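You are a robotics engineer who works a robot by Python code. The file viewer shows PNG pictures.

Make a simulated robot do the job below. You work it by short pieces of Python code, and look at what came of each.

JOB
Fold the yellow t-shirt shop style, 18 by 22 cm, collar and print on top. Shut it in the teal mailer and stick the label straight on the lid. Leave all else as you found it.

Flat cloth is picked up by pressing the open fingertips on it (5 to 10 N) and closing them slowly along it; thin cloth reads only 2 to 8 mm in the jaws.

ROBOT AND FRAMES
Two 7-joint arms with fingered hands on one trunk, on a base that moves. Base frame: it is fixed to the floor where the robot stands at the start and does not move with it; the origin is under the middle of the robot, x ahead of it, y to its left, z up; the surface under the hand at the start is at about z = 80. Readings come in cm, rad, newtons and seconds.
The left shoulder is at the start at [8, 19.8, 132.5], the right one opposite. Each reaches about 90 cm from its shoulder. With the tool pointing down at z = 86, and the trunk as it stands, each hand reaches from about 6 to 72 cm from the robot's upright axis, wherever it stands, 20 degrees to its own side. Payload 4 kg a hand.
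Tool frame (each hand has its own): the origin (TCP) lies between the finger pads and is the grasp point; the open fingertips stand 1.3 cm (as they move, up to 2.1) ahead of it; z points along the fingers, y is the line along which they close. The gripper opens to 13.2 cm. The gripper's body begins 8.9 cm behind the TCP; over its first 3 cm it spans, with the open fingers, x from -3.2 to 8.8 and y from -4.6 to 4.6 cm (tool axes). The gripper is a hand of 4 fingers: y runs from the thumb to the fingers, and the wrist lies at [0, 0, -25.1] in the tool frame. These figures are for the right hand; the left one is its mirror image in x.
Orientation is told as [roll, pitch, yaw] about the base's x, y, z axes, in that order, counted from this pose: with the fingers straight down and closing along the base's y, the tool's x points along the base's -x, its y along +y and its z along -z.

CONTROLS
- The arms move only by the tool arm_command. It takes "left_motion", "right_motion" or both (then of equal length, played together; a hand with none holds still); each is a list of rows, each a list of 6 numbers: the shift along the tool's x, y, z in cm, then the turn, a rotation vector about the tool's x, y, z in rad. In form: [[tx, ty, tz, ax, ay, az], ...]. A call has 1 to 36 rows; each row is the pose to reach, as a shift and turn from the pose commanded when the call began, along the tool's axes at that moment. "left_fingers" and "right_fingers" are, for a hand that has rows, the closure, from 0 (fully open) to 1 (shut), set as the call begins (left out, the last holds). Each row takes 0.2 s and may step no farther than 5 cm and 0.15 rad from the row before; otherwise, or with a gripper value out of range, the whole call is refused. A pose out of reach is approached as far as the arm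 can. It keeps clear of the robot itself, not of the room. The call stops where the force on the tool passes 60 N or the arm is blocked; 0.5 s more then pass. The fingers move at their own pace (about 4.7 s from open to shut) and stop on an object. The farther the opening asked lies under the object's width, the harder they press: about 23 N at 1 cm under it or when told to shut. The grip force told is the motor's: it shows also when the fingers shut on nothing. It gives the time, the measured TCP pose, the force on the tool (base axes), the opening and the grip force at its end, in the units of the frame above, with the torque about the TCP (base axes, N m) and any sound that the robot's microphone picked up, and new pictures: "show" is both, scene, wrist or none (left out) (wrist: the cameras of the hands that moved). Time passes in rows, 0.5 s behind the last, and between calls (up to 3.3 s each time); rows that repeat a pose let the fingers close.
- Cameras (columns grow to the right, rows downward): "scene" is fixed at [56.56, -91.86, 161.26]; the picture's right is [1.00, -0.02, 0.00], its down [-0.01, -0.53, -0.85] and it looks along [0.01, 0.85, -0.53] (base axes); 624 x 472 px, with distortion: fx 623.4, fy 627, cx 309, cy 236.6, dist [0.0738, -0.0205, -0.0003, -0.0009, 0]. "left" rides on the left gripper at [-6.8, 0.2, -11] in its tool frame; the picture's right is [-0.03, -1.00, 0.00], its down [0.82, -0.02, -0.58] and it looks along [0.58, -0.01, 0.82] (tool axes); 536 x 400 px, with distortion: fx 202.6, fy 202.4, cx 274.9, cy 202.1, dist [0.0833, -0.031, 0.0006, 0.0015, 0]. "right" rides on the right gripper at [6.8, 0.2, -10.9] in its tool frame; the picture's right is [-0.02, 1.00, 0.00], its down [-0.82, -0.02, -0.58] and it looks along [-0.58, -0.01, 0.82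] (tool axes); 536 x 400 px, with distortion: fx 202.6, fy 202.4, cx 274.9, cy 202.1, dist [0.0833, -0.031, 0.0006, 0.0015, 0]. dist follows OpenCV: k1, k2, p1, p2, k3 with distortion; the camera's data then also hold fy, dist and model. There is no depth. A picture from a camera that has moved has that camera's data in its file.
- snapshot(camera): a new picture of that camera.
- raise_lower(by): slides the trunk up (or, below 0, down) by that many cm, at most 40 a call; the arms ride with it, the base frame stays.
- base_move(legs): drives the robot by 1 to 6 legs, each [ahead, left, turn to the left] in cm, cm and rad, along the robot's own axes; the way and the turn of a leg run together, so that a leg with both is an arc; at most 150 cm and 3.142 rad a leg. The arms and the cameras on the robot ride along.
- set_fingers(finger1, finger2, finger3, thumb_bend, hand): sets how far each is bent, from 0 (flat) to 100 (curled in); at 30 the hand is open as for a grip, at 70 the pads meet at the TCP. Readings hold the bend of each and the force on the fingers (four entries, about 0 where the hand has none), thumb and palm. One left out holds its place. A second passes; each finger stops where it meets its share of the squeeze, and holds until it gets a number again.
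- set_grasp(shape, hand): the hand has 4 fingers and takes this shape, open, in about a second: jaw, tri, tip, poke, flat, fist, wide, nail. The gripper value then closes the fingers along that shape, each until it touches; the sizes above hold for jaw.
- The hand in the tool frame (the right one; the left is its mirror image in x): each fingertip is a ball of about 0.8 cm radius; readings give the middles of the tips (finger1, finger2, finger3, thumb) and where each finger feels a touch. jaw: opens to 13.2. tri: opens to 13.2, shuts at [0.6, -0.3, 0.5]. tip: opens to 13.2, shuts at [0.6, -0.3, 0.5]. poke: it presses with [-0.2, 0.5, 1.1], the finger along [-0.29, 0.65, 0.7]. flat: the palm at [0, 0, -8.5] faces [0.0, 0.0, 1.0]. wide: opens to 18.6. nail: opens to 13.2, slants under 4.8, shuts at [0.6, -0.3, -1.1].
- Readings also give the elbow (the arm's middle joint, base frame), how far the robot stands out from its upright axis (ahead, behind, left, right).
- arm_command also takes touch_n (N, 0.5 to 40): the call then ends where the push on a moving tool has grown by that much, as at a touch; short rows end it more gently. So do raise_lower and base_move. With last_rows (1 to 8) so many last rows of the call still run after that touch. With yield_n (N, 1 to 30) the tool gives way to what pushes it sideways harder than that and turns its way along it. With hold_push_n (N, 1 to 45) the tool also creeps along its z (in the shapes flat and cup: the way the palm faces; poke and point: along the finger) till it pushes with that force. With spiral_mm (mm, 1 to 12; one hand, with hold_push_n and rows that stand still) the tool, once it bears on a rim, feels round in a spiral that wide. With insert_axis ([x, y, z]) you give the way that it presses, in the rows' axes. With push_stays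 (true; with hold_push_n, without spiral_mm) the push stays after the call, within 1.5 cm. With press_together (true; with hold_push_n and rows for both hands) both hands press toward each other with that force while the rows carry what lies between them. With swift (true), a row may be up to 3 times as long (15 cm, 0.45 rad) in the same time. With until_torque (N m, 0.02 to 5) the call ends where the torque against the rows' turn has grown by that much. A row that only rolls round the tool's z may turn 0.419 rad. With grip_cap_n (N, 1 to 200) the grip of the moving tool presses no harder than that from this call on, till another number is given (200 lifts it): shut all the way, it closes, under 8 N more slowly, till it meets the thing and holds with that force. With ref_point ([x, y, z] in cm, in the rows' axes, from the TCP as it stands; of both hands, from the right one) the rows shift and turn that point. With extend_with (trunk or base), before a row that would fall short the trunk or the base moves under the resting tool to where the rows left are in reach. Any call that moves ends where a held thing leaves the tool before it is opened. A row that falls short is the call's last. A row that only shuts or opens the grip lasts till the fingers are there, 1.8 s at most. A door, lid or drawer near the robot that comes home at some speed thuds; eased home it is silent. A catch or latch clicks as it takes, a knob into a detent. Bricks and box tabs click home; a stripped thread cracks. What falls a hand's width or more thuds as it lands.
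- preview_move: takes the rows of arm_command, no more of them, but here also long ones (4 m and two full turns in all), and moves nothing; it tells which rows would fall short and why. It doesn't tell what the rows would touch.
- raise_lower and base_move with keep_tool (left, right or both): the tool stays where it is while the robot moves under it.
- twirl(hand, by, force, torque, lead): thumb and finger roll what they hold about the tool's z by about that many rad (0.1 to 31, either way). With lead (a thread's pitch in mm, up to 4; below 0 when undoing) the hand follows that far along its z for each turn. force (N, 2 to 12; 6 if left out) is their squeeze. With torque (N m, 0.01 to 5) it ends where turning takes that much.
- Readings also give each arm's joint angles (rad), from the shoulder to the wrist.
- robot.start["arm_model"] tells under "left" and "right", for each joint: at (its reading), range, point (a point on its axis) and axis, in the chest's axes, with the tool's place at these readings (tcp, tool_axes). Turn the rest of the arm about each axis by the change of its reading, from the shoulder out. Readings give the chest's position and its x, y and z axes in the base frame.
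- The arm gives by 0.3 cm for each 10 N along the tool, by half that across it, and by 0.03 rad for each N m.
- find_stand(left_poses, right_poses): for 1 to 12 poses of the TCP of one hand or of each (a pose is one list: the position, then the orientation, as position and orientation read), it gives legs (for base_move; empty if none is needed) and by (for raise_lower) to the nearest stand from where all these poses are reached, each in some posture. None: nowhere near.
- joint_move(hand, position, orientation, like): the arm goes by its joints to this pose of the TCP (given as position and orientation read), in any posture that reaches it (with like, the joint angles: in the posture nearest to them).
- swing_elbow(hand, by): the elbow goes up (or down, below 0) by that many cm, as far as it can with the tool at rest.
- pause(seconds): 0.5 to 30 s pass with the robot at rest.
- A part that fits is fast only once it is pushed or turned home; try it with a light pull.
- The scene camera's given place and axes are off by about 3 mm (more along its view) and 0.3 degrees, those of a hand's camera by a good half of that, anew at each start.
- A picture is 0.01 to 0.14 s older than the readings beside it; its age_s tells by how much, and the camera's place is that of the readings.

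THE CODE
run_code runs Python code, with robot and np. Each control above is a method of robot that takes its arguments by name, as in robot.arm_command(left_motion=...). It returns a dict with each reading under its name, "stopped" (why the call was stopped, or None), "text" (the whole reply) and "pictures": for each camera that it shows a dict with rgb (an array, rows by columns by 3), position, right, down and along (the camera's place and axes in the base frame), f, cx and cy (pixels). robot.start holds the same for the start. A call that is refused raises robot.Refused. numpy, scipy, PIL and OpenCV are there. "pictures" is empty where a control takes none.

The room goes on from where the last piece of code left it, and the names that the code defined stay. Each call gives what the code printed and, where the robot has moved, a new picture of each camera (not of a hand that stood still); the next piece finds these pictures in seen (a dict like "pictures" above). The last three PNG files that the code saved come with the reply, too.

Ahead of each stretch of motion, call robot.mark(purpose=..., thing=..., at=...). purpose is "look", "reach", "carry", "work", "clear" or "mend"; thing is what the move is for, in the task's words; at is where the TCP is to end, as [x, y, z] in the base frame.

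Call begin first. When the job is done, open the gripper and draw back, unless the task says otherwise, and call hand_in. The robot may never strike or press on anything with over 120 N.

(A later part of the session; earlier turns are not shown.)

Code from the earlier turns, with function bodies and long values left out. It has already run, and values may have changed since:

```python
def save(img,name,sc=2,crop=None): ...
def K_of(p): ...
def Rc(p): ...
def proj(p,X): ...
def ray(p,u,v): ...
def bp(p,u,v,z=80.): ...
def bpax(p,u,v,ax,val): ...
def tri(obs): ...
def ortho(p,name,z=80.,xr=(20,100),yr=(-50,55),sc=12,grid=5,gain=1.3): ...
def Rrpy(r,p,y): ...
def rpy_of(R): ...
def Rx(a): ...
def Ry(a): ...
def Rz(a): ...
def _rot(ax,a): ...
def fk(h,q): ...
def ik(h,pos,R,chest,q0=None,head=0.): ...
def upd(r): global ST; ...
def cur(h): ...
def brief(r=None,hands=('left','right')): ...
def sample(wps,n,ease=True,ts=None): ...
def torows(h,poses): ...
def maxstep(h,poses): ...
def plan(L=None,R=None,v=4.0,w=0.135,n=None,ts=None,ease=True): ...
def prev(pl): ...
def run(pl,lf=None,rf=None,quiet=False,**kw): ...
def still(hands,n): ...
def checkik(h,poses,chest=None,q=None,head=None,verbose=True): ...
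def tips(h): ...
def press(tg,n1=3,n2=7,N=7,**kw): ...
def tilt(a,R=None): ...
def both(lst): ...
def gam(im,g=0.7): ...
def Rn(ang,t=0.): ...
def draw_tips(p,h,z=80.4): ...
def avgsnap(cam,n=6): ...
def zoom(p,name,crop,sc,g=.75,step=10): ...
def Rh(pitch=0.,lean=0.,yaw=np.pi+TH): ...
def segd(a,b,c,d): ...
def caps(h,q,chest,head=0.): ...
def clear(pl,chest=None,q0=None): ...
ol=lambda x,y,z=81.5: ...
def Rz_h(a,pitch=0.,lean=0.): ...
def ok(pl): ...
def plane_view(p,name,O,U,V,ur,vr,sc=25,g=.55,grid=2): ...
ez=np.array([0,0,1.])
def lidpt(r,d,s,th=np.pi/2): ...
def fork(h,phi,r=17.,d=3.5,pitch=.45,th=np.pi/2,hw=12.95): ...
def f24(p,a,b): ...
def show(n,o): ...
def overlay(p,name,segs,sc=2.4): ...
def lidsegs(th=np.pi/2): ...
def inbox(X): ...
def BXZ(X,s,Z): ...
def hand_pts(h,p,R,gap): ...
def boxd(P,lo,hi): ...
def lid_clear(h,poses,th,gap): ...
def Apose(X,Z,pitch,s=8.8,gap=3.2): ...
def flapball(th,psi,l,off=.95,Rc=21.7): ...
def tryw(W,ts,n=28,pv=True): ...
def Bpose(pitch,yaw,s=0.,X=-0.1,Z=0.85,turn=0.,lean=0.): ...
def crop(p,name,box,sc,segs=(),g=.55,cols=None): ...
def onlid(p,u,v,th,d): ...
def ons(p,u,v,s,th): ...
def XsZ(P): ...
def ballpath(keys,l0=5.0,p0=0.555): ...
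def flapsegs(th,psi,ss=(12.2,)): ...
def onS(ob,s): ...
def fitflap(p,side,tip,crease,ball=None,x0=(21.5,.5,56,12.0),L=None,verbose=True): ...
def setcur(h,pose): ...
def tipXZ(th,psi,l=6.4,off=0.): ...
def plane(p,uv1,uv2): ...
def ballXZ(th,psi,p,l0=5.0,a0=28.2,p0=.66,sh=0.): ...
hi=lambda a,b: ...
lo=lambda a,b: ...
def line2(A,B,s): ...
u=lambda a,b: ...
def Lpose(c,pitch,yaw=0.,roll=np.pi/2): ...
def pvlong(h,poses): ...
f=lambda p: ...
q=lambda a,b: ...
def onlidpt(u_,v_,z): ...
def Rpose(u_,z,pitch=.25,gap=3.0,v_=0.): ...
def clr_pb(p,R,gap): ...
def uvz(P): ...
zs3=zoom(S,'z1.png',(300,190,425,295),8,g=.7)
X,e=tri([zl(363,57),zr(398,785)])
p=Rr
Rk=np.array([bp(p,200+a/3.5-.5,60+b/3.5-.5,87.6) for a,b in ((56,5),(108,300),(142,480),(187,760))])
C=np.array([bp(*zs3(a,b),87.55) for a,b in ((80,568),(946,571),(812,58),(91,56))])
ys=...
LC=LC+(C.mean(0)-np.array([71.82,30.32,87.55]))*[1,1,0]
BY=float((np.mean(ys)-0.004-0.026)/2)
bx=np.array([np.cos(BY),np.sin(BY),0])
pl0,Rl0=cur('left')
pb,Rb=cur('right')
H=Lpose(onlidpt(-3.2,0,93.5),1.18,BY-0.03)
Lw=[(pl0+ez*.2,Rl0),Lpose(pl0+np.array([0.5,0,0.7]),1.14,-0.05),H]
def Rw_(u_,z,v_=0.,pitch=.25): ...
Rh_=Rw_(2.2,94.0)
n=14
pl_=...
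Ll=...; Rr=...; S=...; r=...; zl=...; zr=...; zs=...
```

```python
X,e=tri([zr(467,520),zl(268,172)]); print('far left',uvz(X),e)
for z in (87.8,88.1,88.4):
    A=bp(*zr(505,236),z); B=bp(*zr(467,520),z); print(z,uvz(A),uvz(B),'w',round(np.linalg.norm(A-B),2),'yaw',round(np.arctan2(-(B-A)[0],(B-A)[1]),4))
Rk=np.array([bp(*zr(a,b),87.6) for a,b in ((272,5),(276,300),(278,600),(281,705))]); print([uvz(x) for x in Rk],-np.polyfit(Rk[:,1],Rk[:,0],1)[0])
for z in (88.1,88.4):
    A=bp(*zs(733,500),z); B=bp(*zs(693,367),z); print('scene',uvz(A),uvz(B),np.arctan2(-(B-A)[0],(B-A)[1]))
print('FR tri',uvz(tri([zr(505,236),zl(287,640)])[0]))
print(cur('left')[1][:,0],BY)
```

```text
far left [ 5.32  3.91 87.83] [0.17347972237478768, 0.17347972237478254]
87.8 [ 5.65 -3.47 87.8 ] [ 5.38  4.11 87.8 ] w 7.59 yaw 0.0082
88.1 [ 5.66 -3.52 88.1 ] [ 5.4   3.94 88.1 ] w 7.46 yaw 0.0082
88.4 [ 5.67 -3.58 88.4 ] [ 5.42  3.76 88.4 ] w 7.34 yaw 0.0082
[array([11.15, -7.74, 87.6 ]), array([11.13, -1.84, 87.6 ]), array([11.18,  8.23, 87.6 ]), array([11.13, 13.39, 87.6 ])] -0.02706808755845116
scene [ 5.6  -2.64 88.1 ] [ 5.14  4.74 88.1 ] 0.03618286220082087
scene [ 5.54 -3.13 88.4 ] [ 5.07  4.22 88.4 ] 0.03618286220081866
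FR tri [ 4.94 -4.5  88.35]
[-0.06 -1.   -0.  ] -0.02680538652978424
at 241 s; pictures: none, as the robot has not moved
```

```python
yw=BY-0.03
Lw=[Lpose(onlidpt(-3.25,0,92.5),1.18,yw),Lpose(onlidpt(-3.6,0,91.3),1.09,yw),Lpose(onlidpt(-3.9,0,90.3),1.0,yw)]
n=8
pl_={'left':plan(L=Lw,n=n,ts=[0,2.5,5.3,8],ease=False)['left'],'right':plan(R=[Rw_(1.9,90.2,v_=.2)],n=n)['right']}
Q=clear(pl_); print(np.round([clr_pb(p,R,0) for p,R in pl_['left']],1))
robot.mark(purpose='carry',thing='label',at=list(map(float,Lw[-1][0])))
if ok(pl_):
    r=run(pl_,show='both'); P57=r['pictures']
    S=avgsnap('scene',8); zs=zoom(S,'z1.png',(295,170,425,270),8,g=.7)
    Rr=avgsnap('right'); zr=zoom(Rr,'z2.png',(200,40,536,340),3.5,g=.7,step=20)
    Ll=avgsnap('left'); zl=zoom(Ll,'z3.png',(200,60,360,260),5,g=.7,step=20)
```

```text
left err [0. 0. 0. 0. 0. 0. 0. 0.] qend [-0.52 -0.33  0.54  1.58  2.36  1.06  0.3 ]
right err [0. 0. 0. 0. 0. 0. 0. 0.] qend [-0.38  0.86  0.25  0.58  2.5   1.75 -0.13]
clear [5.6 5.6 5.5 5.3 5.2 5.1 5.  5. ]
[2.2 1.8 1.5 1.3 1.1 0.9 0.7 0.6]
8 rows: every row is in reach
left fingertips at the last pose, as now bent (base frame): [[66.4, 31.6, 89.4], [66.3, 28.0, 89.6], [67.0, 28.0, 90.6], [67.1, 31.6, 90.4]]
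right fingertips at the last pose, as now bent (base frame): [[72.2, 28.1, 90.1], [72.3, 31.7, 90.1], [86.7, 31.3, 93.9], [86.5, 27.7, 93.8]]
t 242.6 stopped None base [9.46, 27.2, -0.001] chest [9.5, 27.1, 132.29]
  left [66.43, 29.76, 90.29] [-1.004, 0.002, 1.515] F [0.2, -0.1, 1.7] gap 0.03 grip 9.5 ff [6.1, 6.4, 7.4, 0.0, 6.0, 0.0]
  right [79.31, 29.66, 92.49] [-0.25, 0.002, 1.546] F [-0.1, 0.2, -0.5] gap 13.06 grip 0.1 ff [0.0, 0.0, 0.0, 0.0, 0.0, 0.0]
at 243 s; pictures: scene, right, left, z1.png, z2.png, z3.png
```

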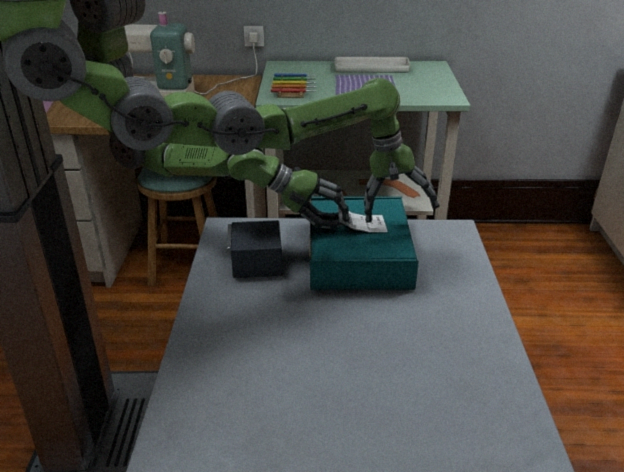

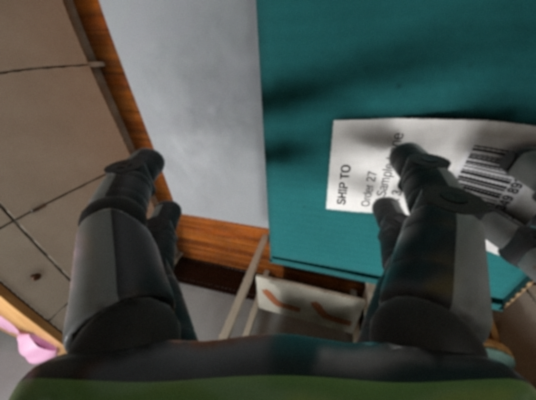

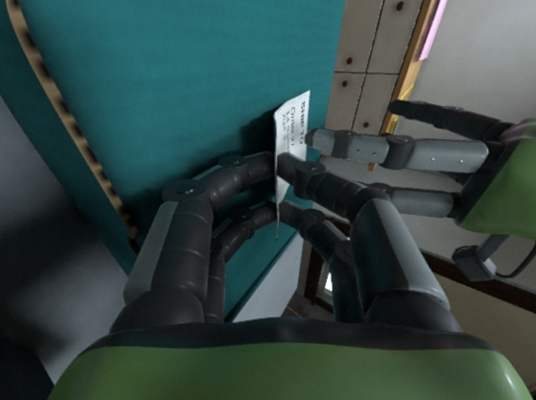

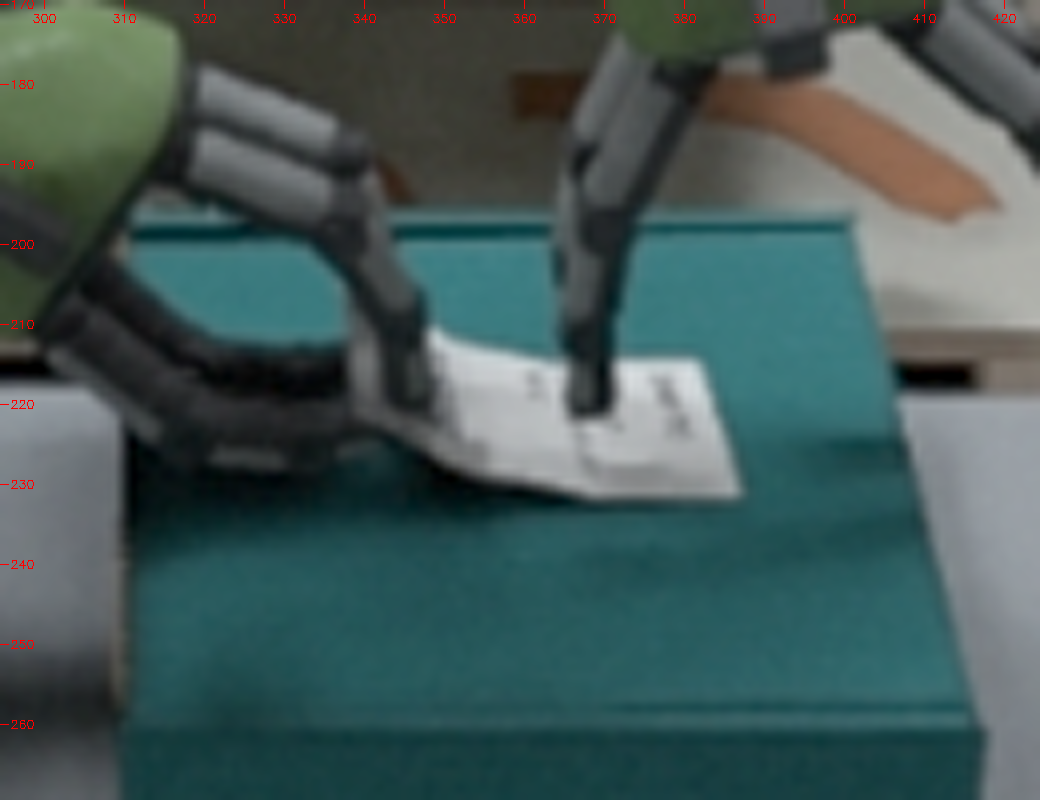

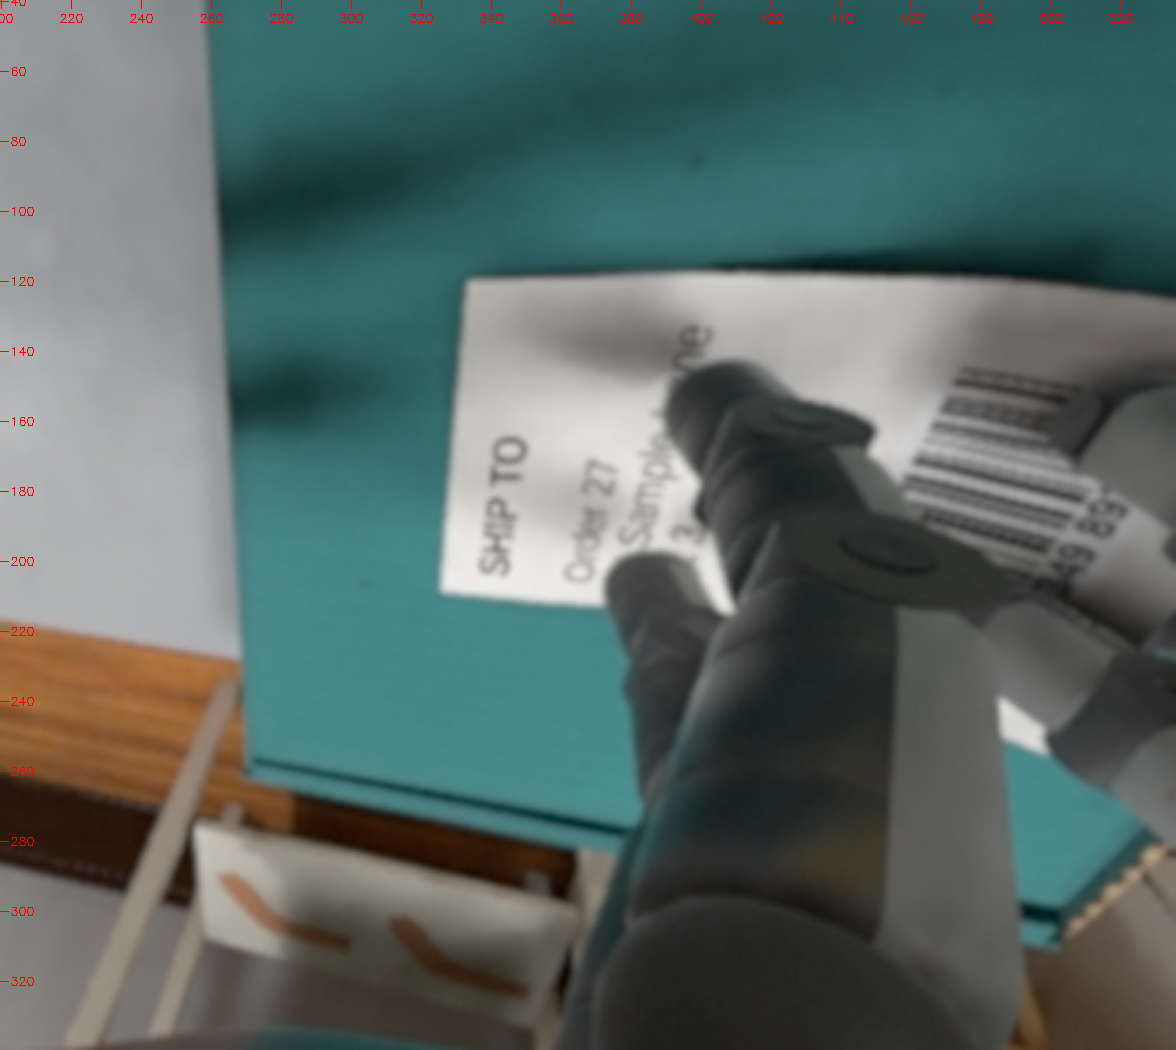

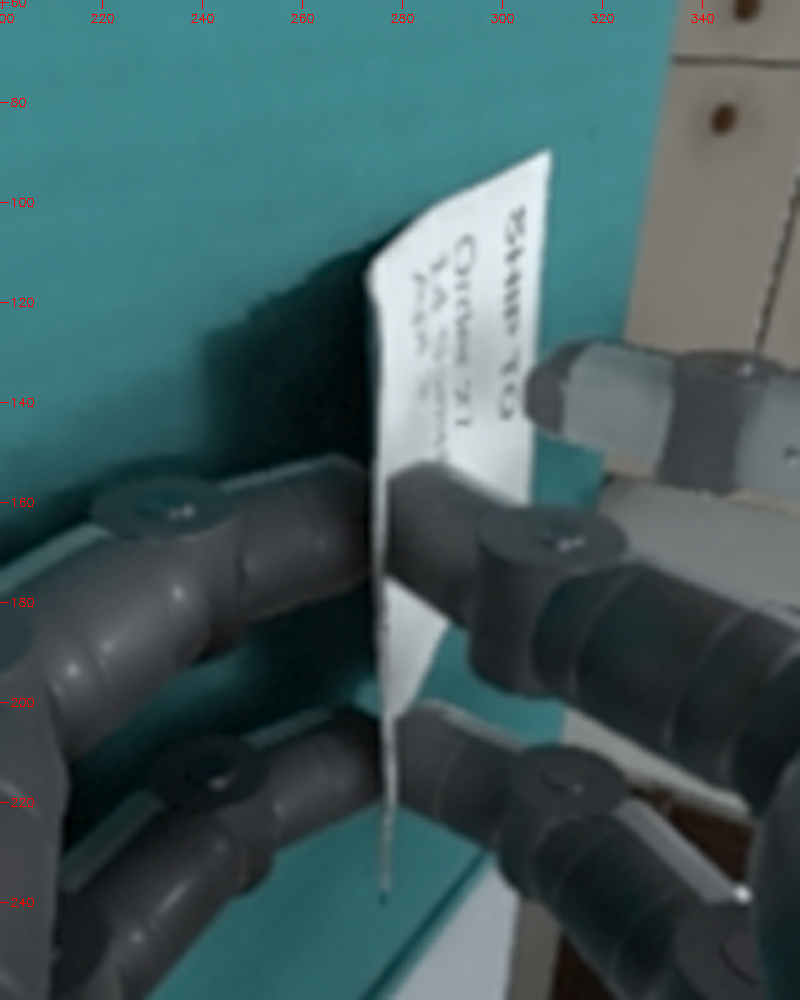

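```python
z=87.5
A=bp(*zr(467,280),z); B=bp(*zr(441,591),z); print(uvz(A),uvz(B),'w',round(np.linalg.norm(A-B),2),'yaw',round(np.arctan2(-(B-A)[0],(B-A)[1]),4))
A2=bp(*zr(700,270),z-.08); B2=bp(*zr(602,605),z-.08); print(uvz(A2),uvz(B2),np.arctan2(*(A-A2)[[1,0]]),np.arctan2(*(B-B2)[[1,0]]))
Rk=np.array([bp(*zr(a,b),87.6) for a,b in ((206,5),(224,300),(240,650),(246,760))]); print([uvz(x) for x in Rk],-np.polyfit(Rk[:,1],Rk[:,0],1)[0])
A=bp(*zs(743,498),z); B=bp(*zs(701,360),z); print('scene',uvz(A),uvz(B),np.arctan2(-(B-A)[0],(B-A)[1]))
A=bp(*zl(550,150),87.3); B=bp(*zl(528,505),87.3); print('left',uvz(A),uvz(B),np.arctan2((B-A)[0],-(B-A)[1]))
A=bp(*zl(676,5),87.4); B=bp(*zl(626,335),87.4); print('left rear',uvz(A),uvz(B),np.arctan2((B-A)[0],-(B-A)[1]))
```

```text
[ 6.04 -2.98 87.5 ] [ 5.59  4.72 87.5 ] w 7.71 yaw 0.0312
[ 1.99 -3.2  87.42] [ 1.76  4.58 87.42] 0.027469775518774407 0.011063054901806495
[array([11.14, -7.33, 87.6 ]), array([11.1 , -2.44, 87.6 ]), array([11.19,  7.83, 87.6 ]), array([11.2 , 12.86, 87.6 ])] -0.030670793287388726
scene [ 6.03 -1.55 87.5 ] [ 5.54  6.19 87.5 ] 0.036275001881717034
left [ 6.34  4.1  87.3 ] [ 7.2  -3.07 87.3 ] 0.09235760722361233
left rear [11.42  5.97 87.4 ] [11.7 -0.4 87.4] 0.017712739570961263
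at 243 s; pictures: none, as the robot has not moved
```

```python
pl0,Rl0=Lw[-1]; setcur('left',Lw[-1])
piv=onlidpt(-1.5,0.3,pl0[2]); Rr_=Rz(-0.058)
tg=(piv+Rr_@(pl0-piv)-0.1*bx,Rr_@Rl0)
plA=plan(L=[tg],n=4,ease=False)
robot.mark(purpose='carry',thing='label',at=list(map(float,tg[0])))
r=run(plA,show='wrist'); TGL=tg
Rr=avgsnap('right'); zr=zoom(Rr,'z2.png',(200,40,536,340),3.5,g=.7,step=20)
S=avgsnap('scene',8); zs=zoom(S,'z1.png',(295,170,425,270),8,g=.7)
# sub-pixel edges of the label's far end and of the lid's rear edge in the right picture
def edge_u(p,v,u0,u1,ch=0):
    g=p['rgb'][v-1:v+2,u0:u1,ch].astype(float).mean(0); d=np.abs(np.gradient(g)); k=d.argmax(); w=d[max(k-2,0):k+3]; return u0+np.sum(w*np.arange(max(k-2,0),max(k-2,0)+len(w)))/w.sum()
def yaw_of(p,vs,u0,u1,z):
    P=np.array([bp(p,edge_u(p,v,u0,u1),v,z) for v in vs]); return -np.polyfit(P[:,1],P[:,0],1)[0],uvz(P.mean(0))
print('label',yaw_of(Rr,range(130,200,4),315,339,87.5),'lid',yaw_of(Rr,range(44,220,6),250,280,87.6))
```

```text
t 243.6 stopped None base [9.46, 27.2, -0.001] chest [9.5, 27.11, 132.29]
  left [66.31, 29.91, 90.27] [-0.998, 0.005, 1.456] F [-1.2, -0.7, 0.4] gap 0.03 grip 9.2 ff [5.7, 7.0, 7.8, 0.0, 5.6, 0.1]
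label (np.float64(-0.0399156087615382), array([ 5.73,  0.45, 87.5 ])) lid (np.float64(-0.026702326080831833), array([11.16, -1.37, 87.6 ]))
at 244 s; pictures: scene, left, z2.png, z1.png
```

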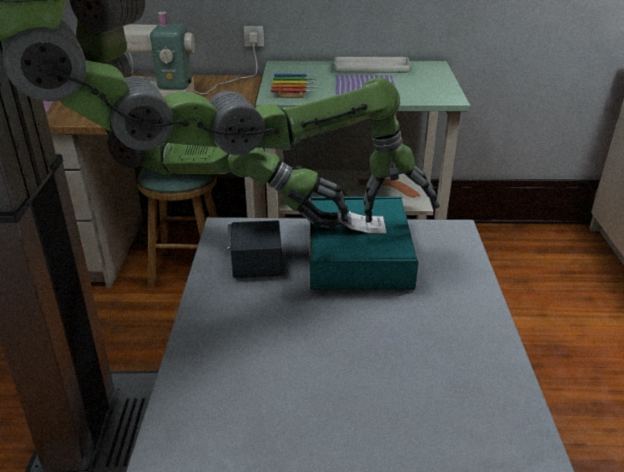

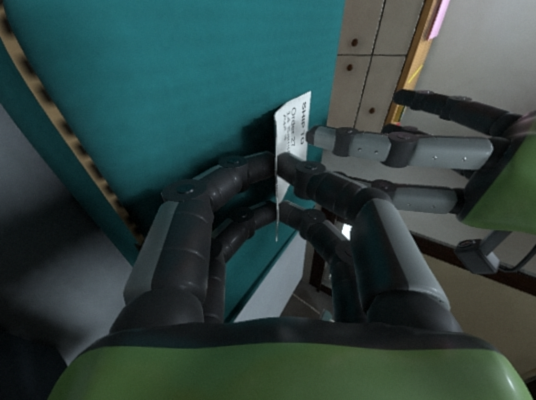

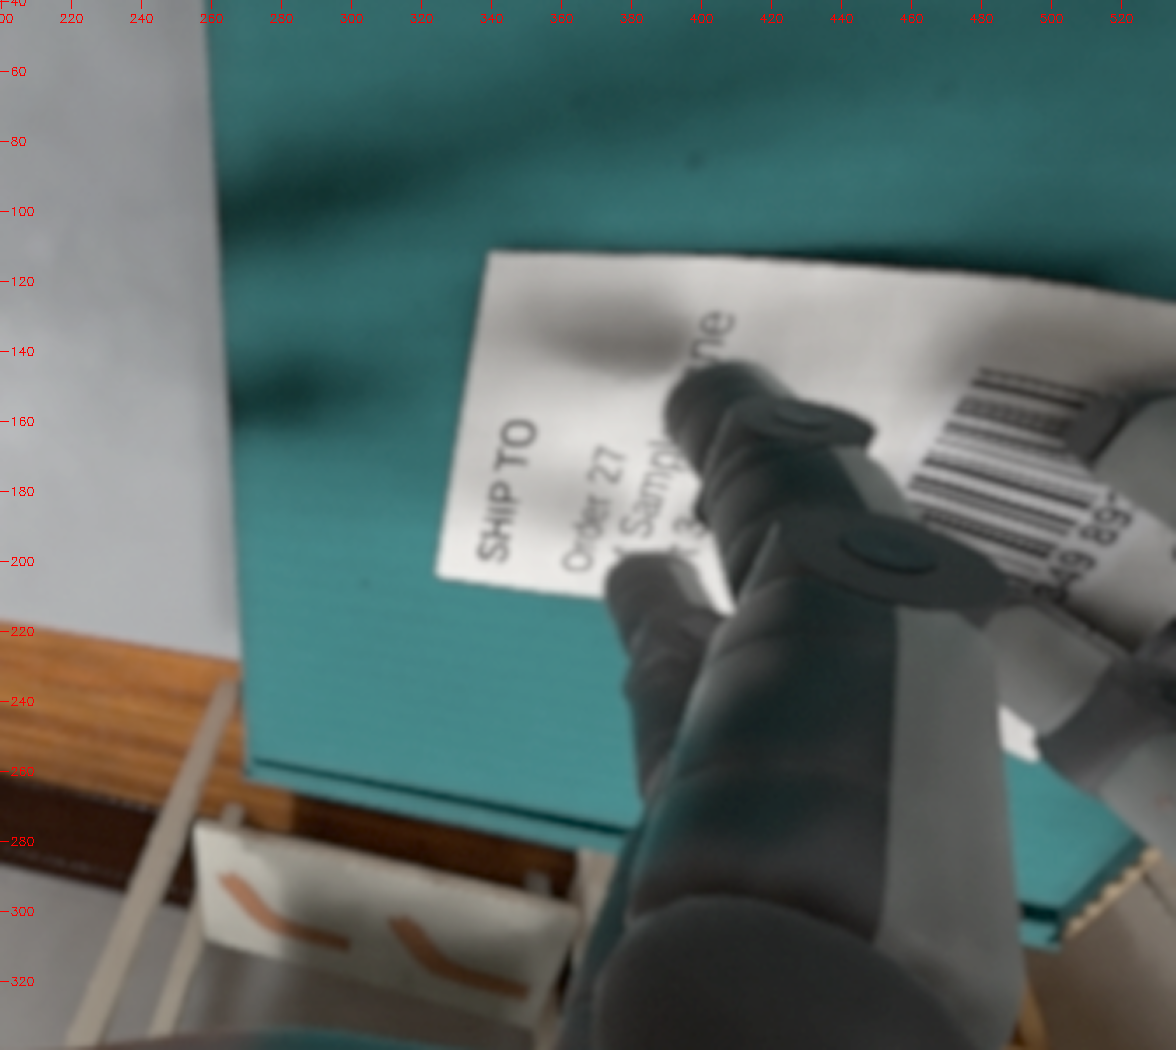

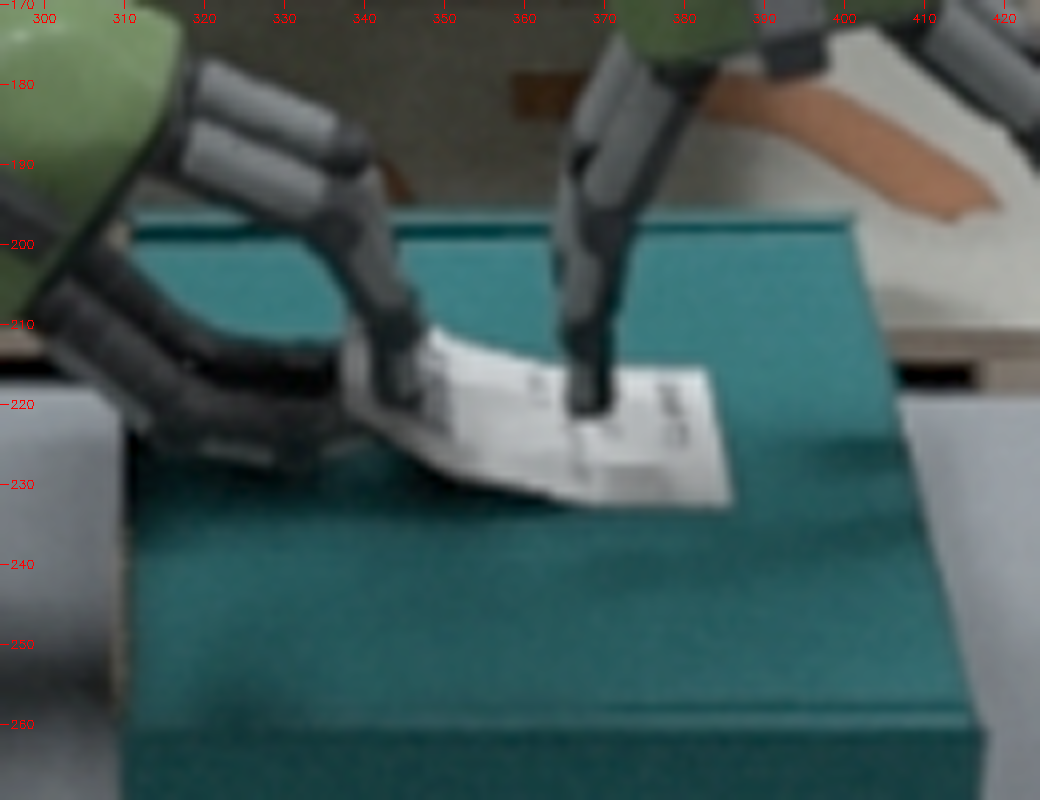

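```python
print(cur('left'),cur('right'))
for c in ['scene','left','right']:
    p=robot.snapshot(camera=c)
    from PIL import Image
    Image.fromarray(p['pictures'][c]['rgb']).resize((p['pictures'][c]['rgb'].shape[1]*2,p['pictures'][c]['rgb'].shape[0]*2),Image.LANCZOS).save(f'now_{c}.png')
print(p['text'])
```

```text
(array([66.31, 29.91, 90.27]), array([[-0.11, -0.54,  0.83],
       [-0.99,  0.06, -0.1 ],
       [ 0.  , -0.84, -0.54]])) (array([79.3 , 29.66, 92.48]), array([[-0.02, -0.97,  0.25],
       [-1.  ,  0.02, -0.01],
       [ 0.  , -0.25, -0.97]]))
taken
at 244 s; pictures: now_scene.png, now_left.png, now_right.png
```

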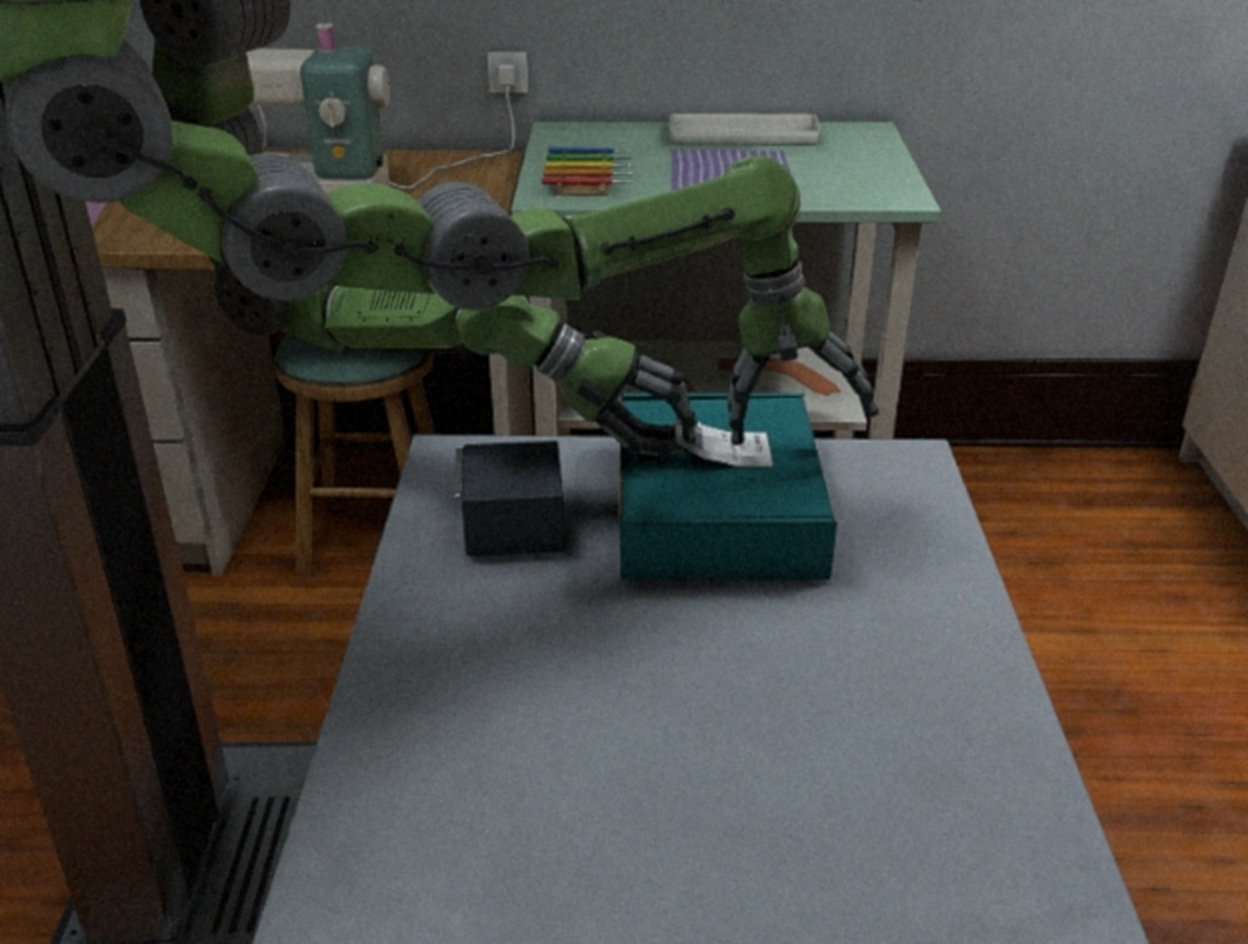

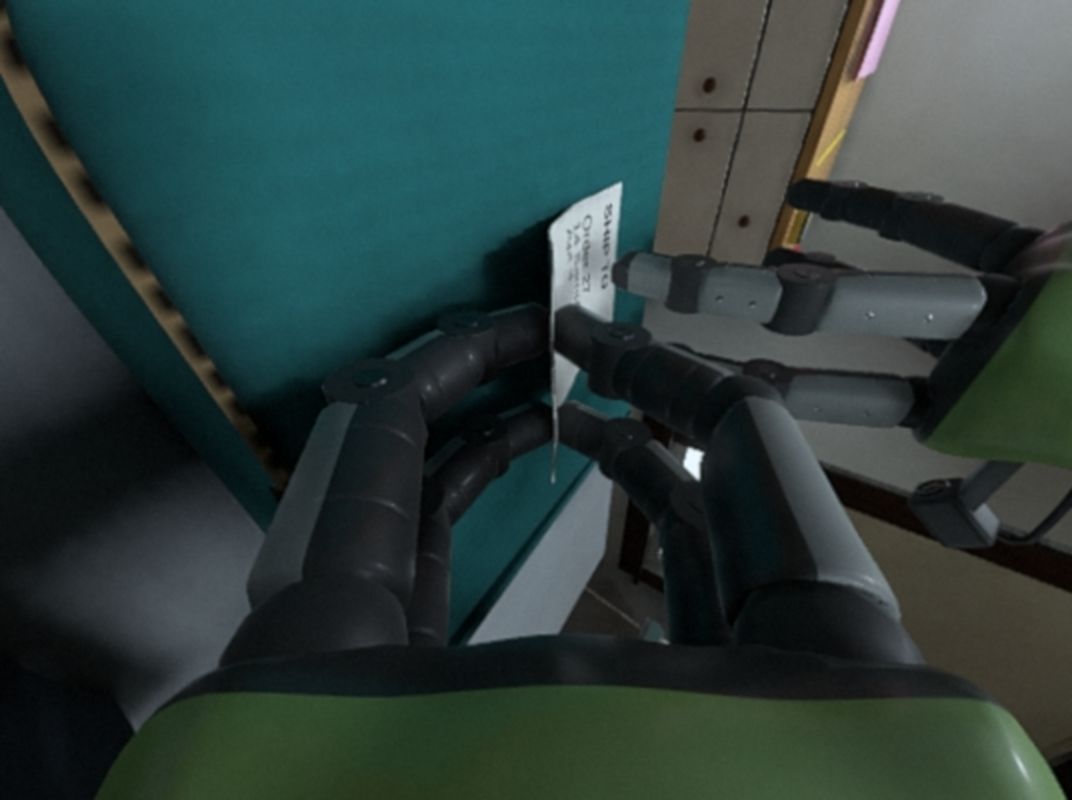

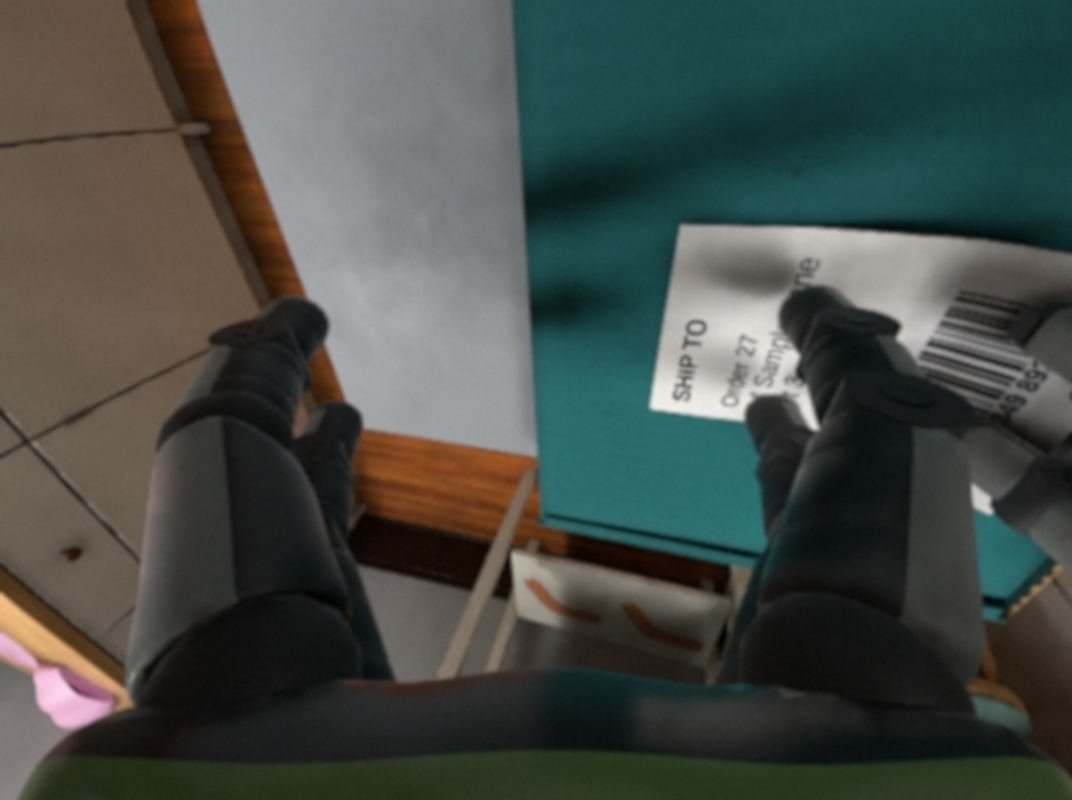

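```python
setcur('right',Rw_(1.9,90.2,v_=.2))
tg=Rw_(1.9,86.9,v_=.2)
robot.mark(purpose='work',thing='label',at=[float(x) for x in tg[0]])
pl=plan(R=[Rw_(1.9,88.4,v_=.2),tg,tg],n=10,ts=[0,.3,.8,1],ease=False)
print(np.round([p[0] for p in pl['right']],2))
r=run(pl,touch_n=26)
brief(r)
print(np.round([uvz(t) for t in tips('right')],2))
print(np.round([uvz(t) for t in tips('left')],2))
```

```text
[[79.3  29.65 91.82]
 [79.3  29.65 91.21]
 [79.3  29.65 90.72]
 [79.3  29.65 90.3 ]
 [79.3  29.65 89.89]
 [79.3  29.65 89.55]
 [79.3  29.65 89.31]
 [79.3  29.65 89.22]
 [79.3  29.65 89.22]
 [79.3  29.65 89.22]]
t 245.9 stopped None base [9.46, 27.2, -0.001] chest [9.32, 27.08, 132.3]
  right [79.38, 29.73, 90.41] [-0.222, -0.009, 1.546] F [2.1, -1.9, 18.7] gap 13.12 grip 0.1 ff [2.1, 17.0, 0.1, 0.0, 0.0, 0.0]
t 245.9 stopped None base [9.46, 27.2, -0.001] chest [9.32, 27.08, 132.3]
  left [66.31, 29.94, 90.22] [-0.997, 0.004, 1.457] F [-0.3, 0.8, -1.5] gap 0.03 grip 9.3 ff [6.5, 7.5, 7.2, 0.0, 5.4, 0.0]
  right [79.38, 29.73, 90.41] [-0.222, -0.009, 1.546] F [2.1, -1.9, 18.7] gap 13.12 grip 0.1 ff [2.1, 17.0, 0.1, 0.0, 0.0, 0.0]
[[ 1.91 -1.5  88.22]
 [ 1.85  2.07 88.23]
 [16.36  2.08 91.55]
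 [16.28 -1.52 91.55]]
[[-4.02  1.94 89.32]
 [-4.26 -1.65 89.57]
 [-3.49 -1.68 90.56]
 [-3.3   2.   90.34]]
at 246 s; pictures: scene, right
```

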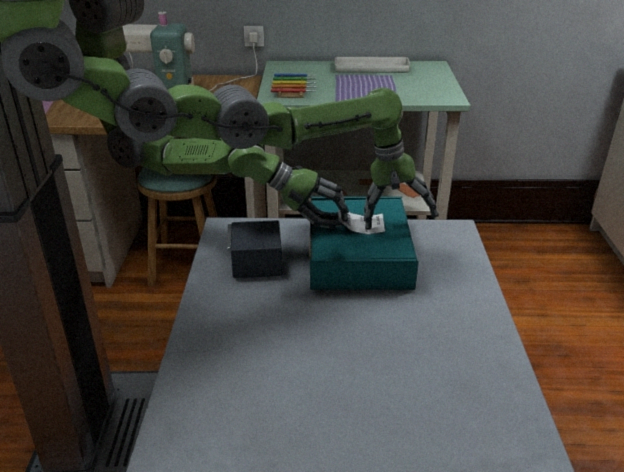

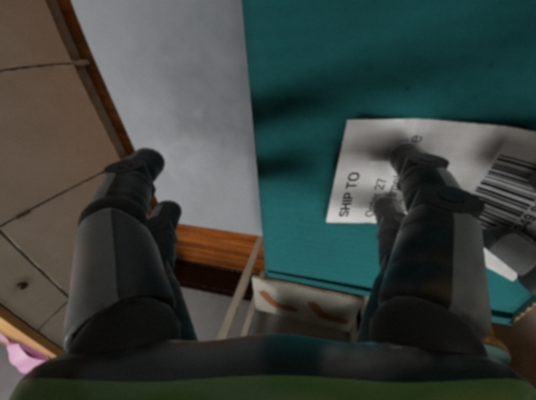

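```python
setcur('left',TGL)
print(TGL[0], TGL[1])
p1=(TGL[0]+np.array([0,0,.7]),TGL[1])
robot.mark(purpose='clear',thing='label',at=[float(x) for x in p1[0]])
pl=plan(L=[p1,p1],n=9,ts=[0,.55,1],ease=False)
print(np.round([p[0] for p in pl['left']],2))
r=run(pl,lf=1-1.8/13.2)
brief(r)
print(np.round([uvz(t) for t in tips('left')],2))
print(r['text'])
P58=dict(left=avgsnap('left',4),right=avgsnap('right',4),scene=avgsnap('scene',6))
crop(P58['left'],'a.png',(150,50,420,300),4);crop(P58['scene'],'b.png',(290,170,450,280),6);crop(P58['right'],'c.png',(290,80,536,320),4)
```

```text
[66.34 29.94 90.3 ] [[-0.11 -0.54  0.84]
 [-0.99  0.06 -0.1 ]
 [-0.   -0.84 -0.54]]
[[66.34 29.94 90.51]
 [66.34 29.94 90.71]
 [66.34 29.94 90.86]
 [66.34 29.94 90.96]
 [66.34 29.94 91.  ]
 [66.34 29.94 91.  ]
 [66.34 29.94 91.  ]
 [66.34 29.94 91.  ]
 [66.34 29.94 91.  ]]
t 248.9 stopped None base [9.46, 27.2, -0.001] chest [9.26, 27.09, 132.3]
  left [66.26, 29.95, 91.03] [-0.998, 0.004, 1.457] F [-1.4, -1.1, 0.5] gap 1.84 grip 0.1 ff [0.0, 0.1, 0.0, 0.0, 0.0, 0.0]
t 248.9 stopped None base [9.46, 27.2, -0.001] chest [9.26, 27.09, 132.3]
  left [66.26, 29.95, 91.03] [-0.998, 0.004, 1.457] F [-1.4, -1.1, 0.5] gap 1.84 grip 0.1 ff [0.0, 0.1, 0.0, 0.0, 0.0, 0.0]
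  right [79.31, 29.75, 90.35] [-0.223, -0.003, 1.546] F [1.4, -1.1, 16.9] gap 13.09 grip 0.2 ff [10.6, 6.8, 0.0, 0.0, 0.0, 0.0]
[[-4.45  1.96 89.34]
 [-4.75 -1.61 89.36]
 [-2.85 -1.72 92.27]
 [-2.61  1.85 92.21]]
time: 248.9
left_position: [66.26, 29.95, 91.03]
left_orientation: [-0.998, 0.004, 1.457]
left_force: [-1.4, -1.1, 0.5]
left_mean force: [-0.43, -0.21, 0.64]
left_wrist_torque: [0.17, -0.01, 0.04]
left_finger_gap: 1.84
left_gripper_force: 0.1
left_shape: jaw
left_bend: [65.0, 65.0, 65.0, 64.0]
left_finger forces: [0.0, 0.1, 0.0, 0.0, 0.0, 0.0]
left_fingertips: [[-1.78, 1.69, 0.48], [1.8, 1.68, 0.49], [1.76, -1.8, 0.51], [-1.82, -1.72, 0.48]]
left_joint angles: [-0.475, -0.361, 0.567, 1.606, 2.473, 1.03, 0.187]
left_elbow: [18.1, 46.3, 100.9]
right_position: [79.31, 29.75, 90.35]
right_orientation: [-0.223, -0.003, 1.546]
right_force: [1.4, -1.1, 16.9]
right_mean force: [1.0, -1.13, 17.02]
right_wrist_torque: [0.02, 1.08, -0.08]
right_finger_gap: 13.09
right_gripper_force: 0.2
right_shape: jaw
right_bend: [30.0, 30.0, 30.0, 31.0]
right_finger forces: [10.6, 6.8, 0.0, 0.0, 0.0, 0.0]
right_fingertips: [[1.79, 7.42, 0.55], [-1.71, 7.41, 0.46], [-1.79, -7.41, 0.52], [1.81, -7.33, 0.47]]
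right_touch: [[1.79, 8.16, 1.11], [-1.93, 8.11, 1.12], -, -]
right_joint angles: [-0.38, 0.955, 0.136, 0.494, 2.56, 1.649, -0.086]
right_elbow: [45.3, 18.5, 118.1]
left joints allow a turn about the tool's z of: [3.316, -2.793]
trunk travel left (down, up): [-73.3, 10.7]
robot x, y, heading: [9.46, 27.2, -0.001]
stands out: [79.0, 28.0, 30.0, 28.0]
chest position: [9.26, 27.09, 132.3]
chest axes: [[1.0, -0.0015, -0.0006], [0.0015, 1.0, -0.0003], [0.0006, 0.0003, 1.0]]
at 249 s; pictures: scene, left, a.png, b.png, c.png
```

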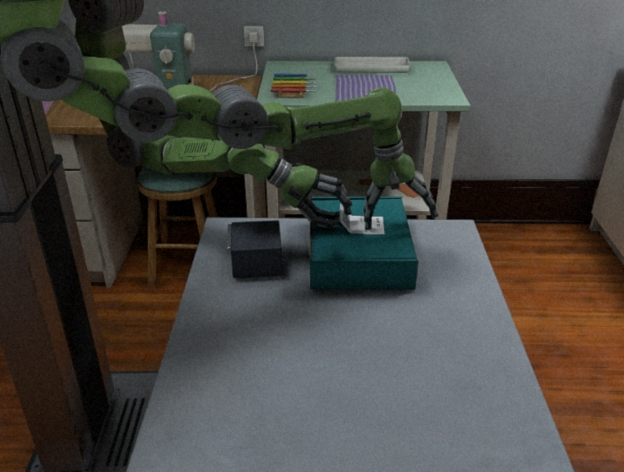

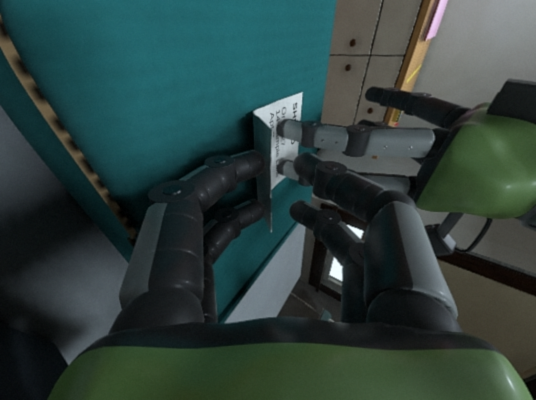

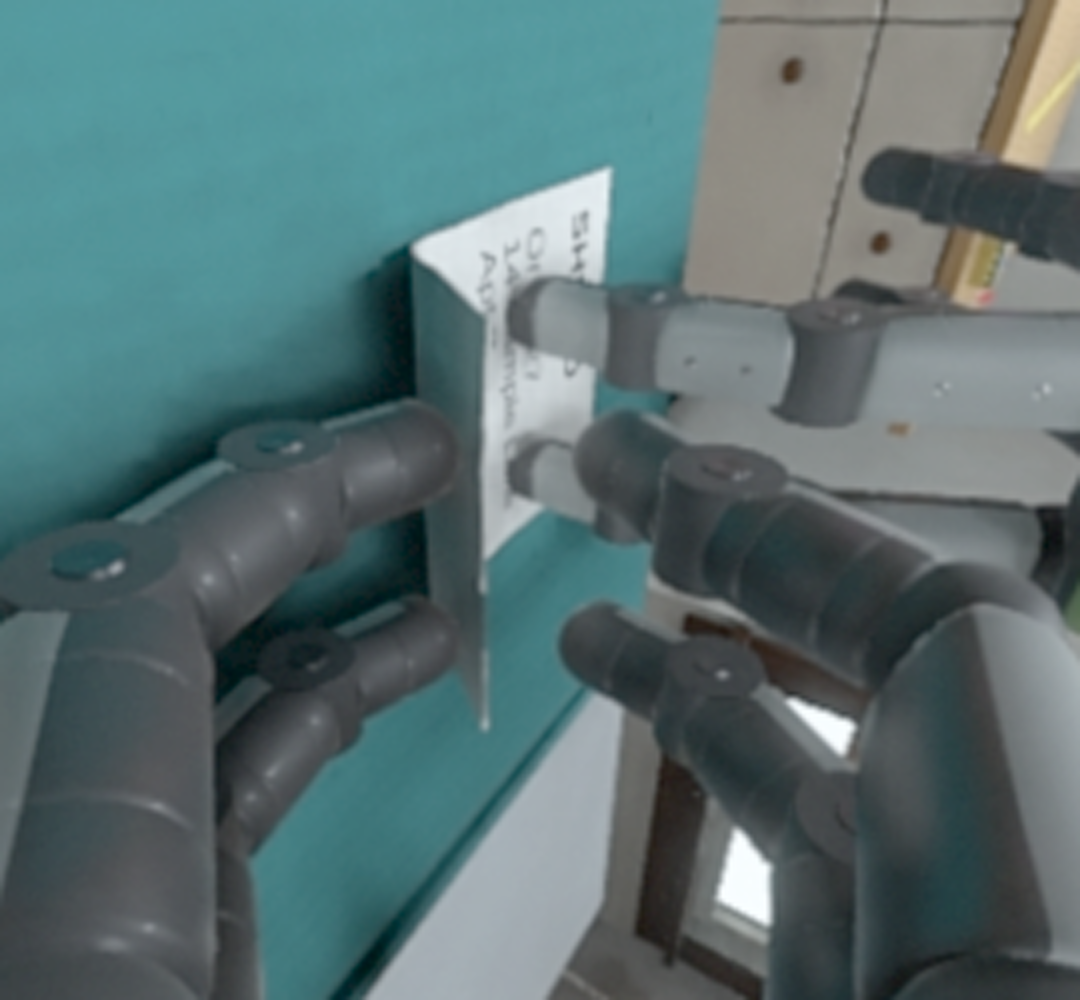

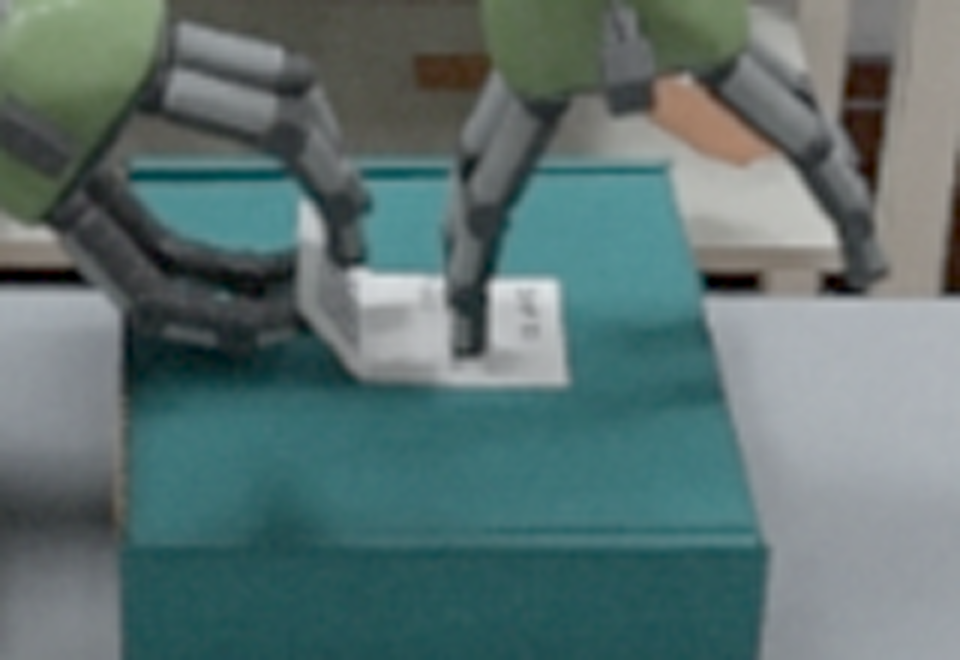

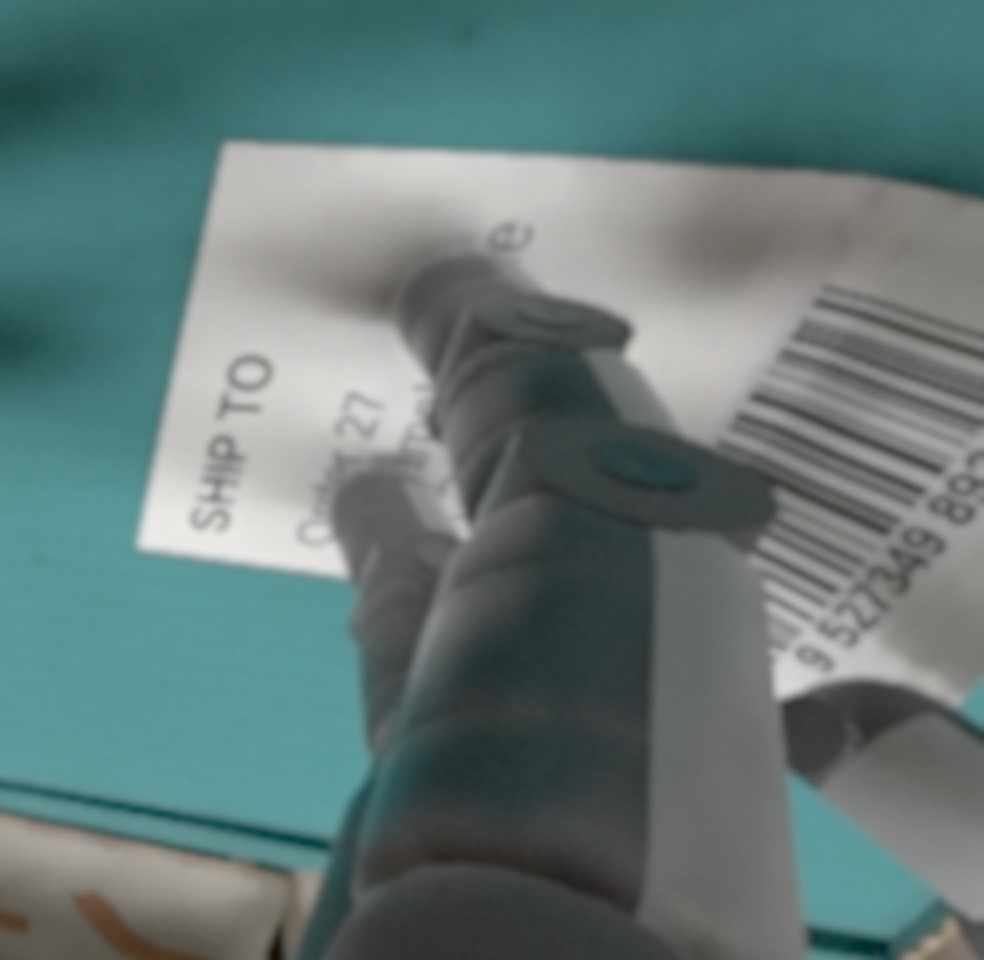

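```python
setcur('left',p1)
p2=(p1[0]+np.array([-3.8,0.1,.3]),p1[1])
robot.mark(purpose='clear',thing='label',at=[float(x) for x in p2[0]])
pl=plan(L=[p2],n=9)
r=run(pl,touch_n=8)
brief(r)
print(np.round([uvz(t) for t in tips('left')],2))
P59=dict(left=avgsnap('left',4),right=avgsnap('right',4),scene=avgsnap('scene',6))
crop(P59['left'],'a.png',(150,50,420,300),4);crop(P59['scene'],'b.png',(290,170,450,280),6);crop(P59['right'],'c.png',(290,80,536,320),4)
```

```text
t 251.1 stopped None base [9.46, 27.2, -0.001] chest [9.25, 27.08, 132.3]
  left [62.46, 30.01, 91.37] [-1.0, 0.004, 1.456] F [0.9, -0.3, 0.7] gap 1.84 grip 0.0 ff [0.1, 0.0, 0.0, 0.1, 0.0, 0.0]
t 251.1 stopped None base [9.46, 27.2, -0.001] chest [9.25, 27.08, 132.3]
  left [62.46, 30.01, 91.37] [-1.0, 0.004, 1.456] F [0.9, -0.3, 0.7] gap 1.84 grip 0.0 ff [0.1, 0.0, 0.0, 0.1, 0.0, 0.0]
  right [79.36, 29.73, 90.37] [-0.223, -0.005, 1.545] F [2.6, -1.3, 17.2] gap 13.09 grip 0.0 ff [5.6, 12.3, 0.0, 0.1, 0.1, 0.0]
[[-8.25  1.92 89.68]
 [-8.55 -1.65 89.7 ]
 [-6.66 -1.76 92.62]
 [-6.41  1.81 92.55]]
at 251 s; pictures: scene, left, a.png, b.png, c.png
```

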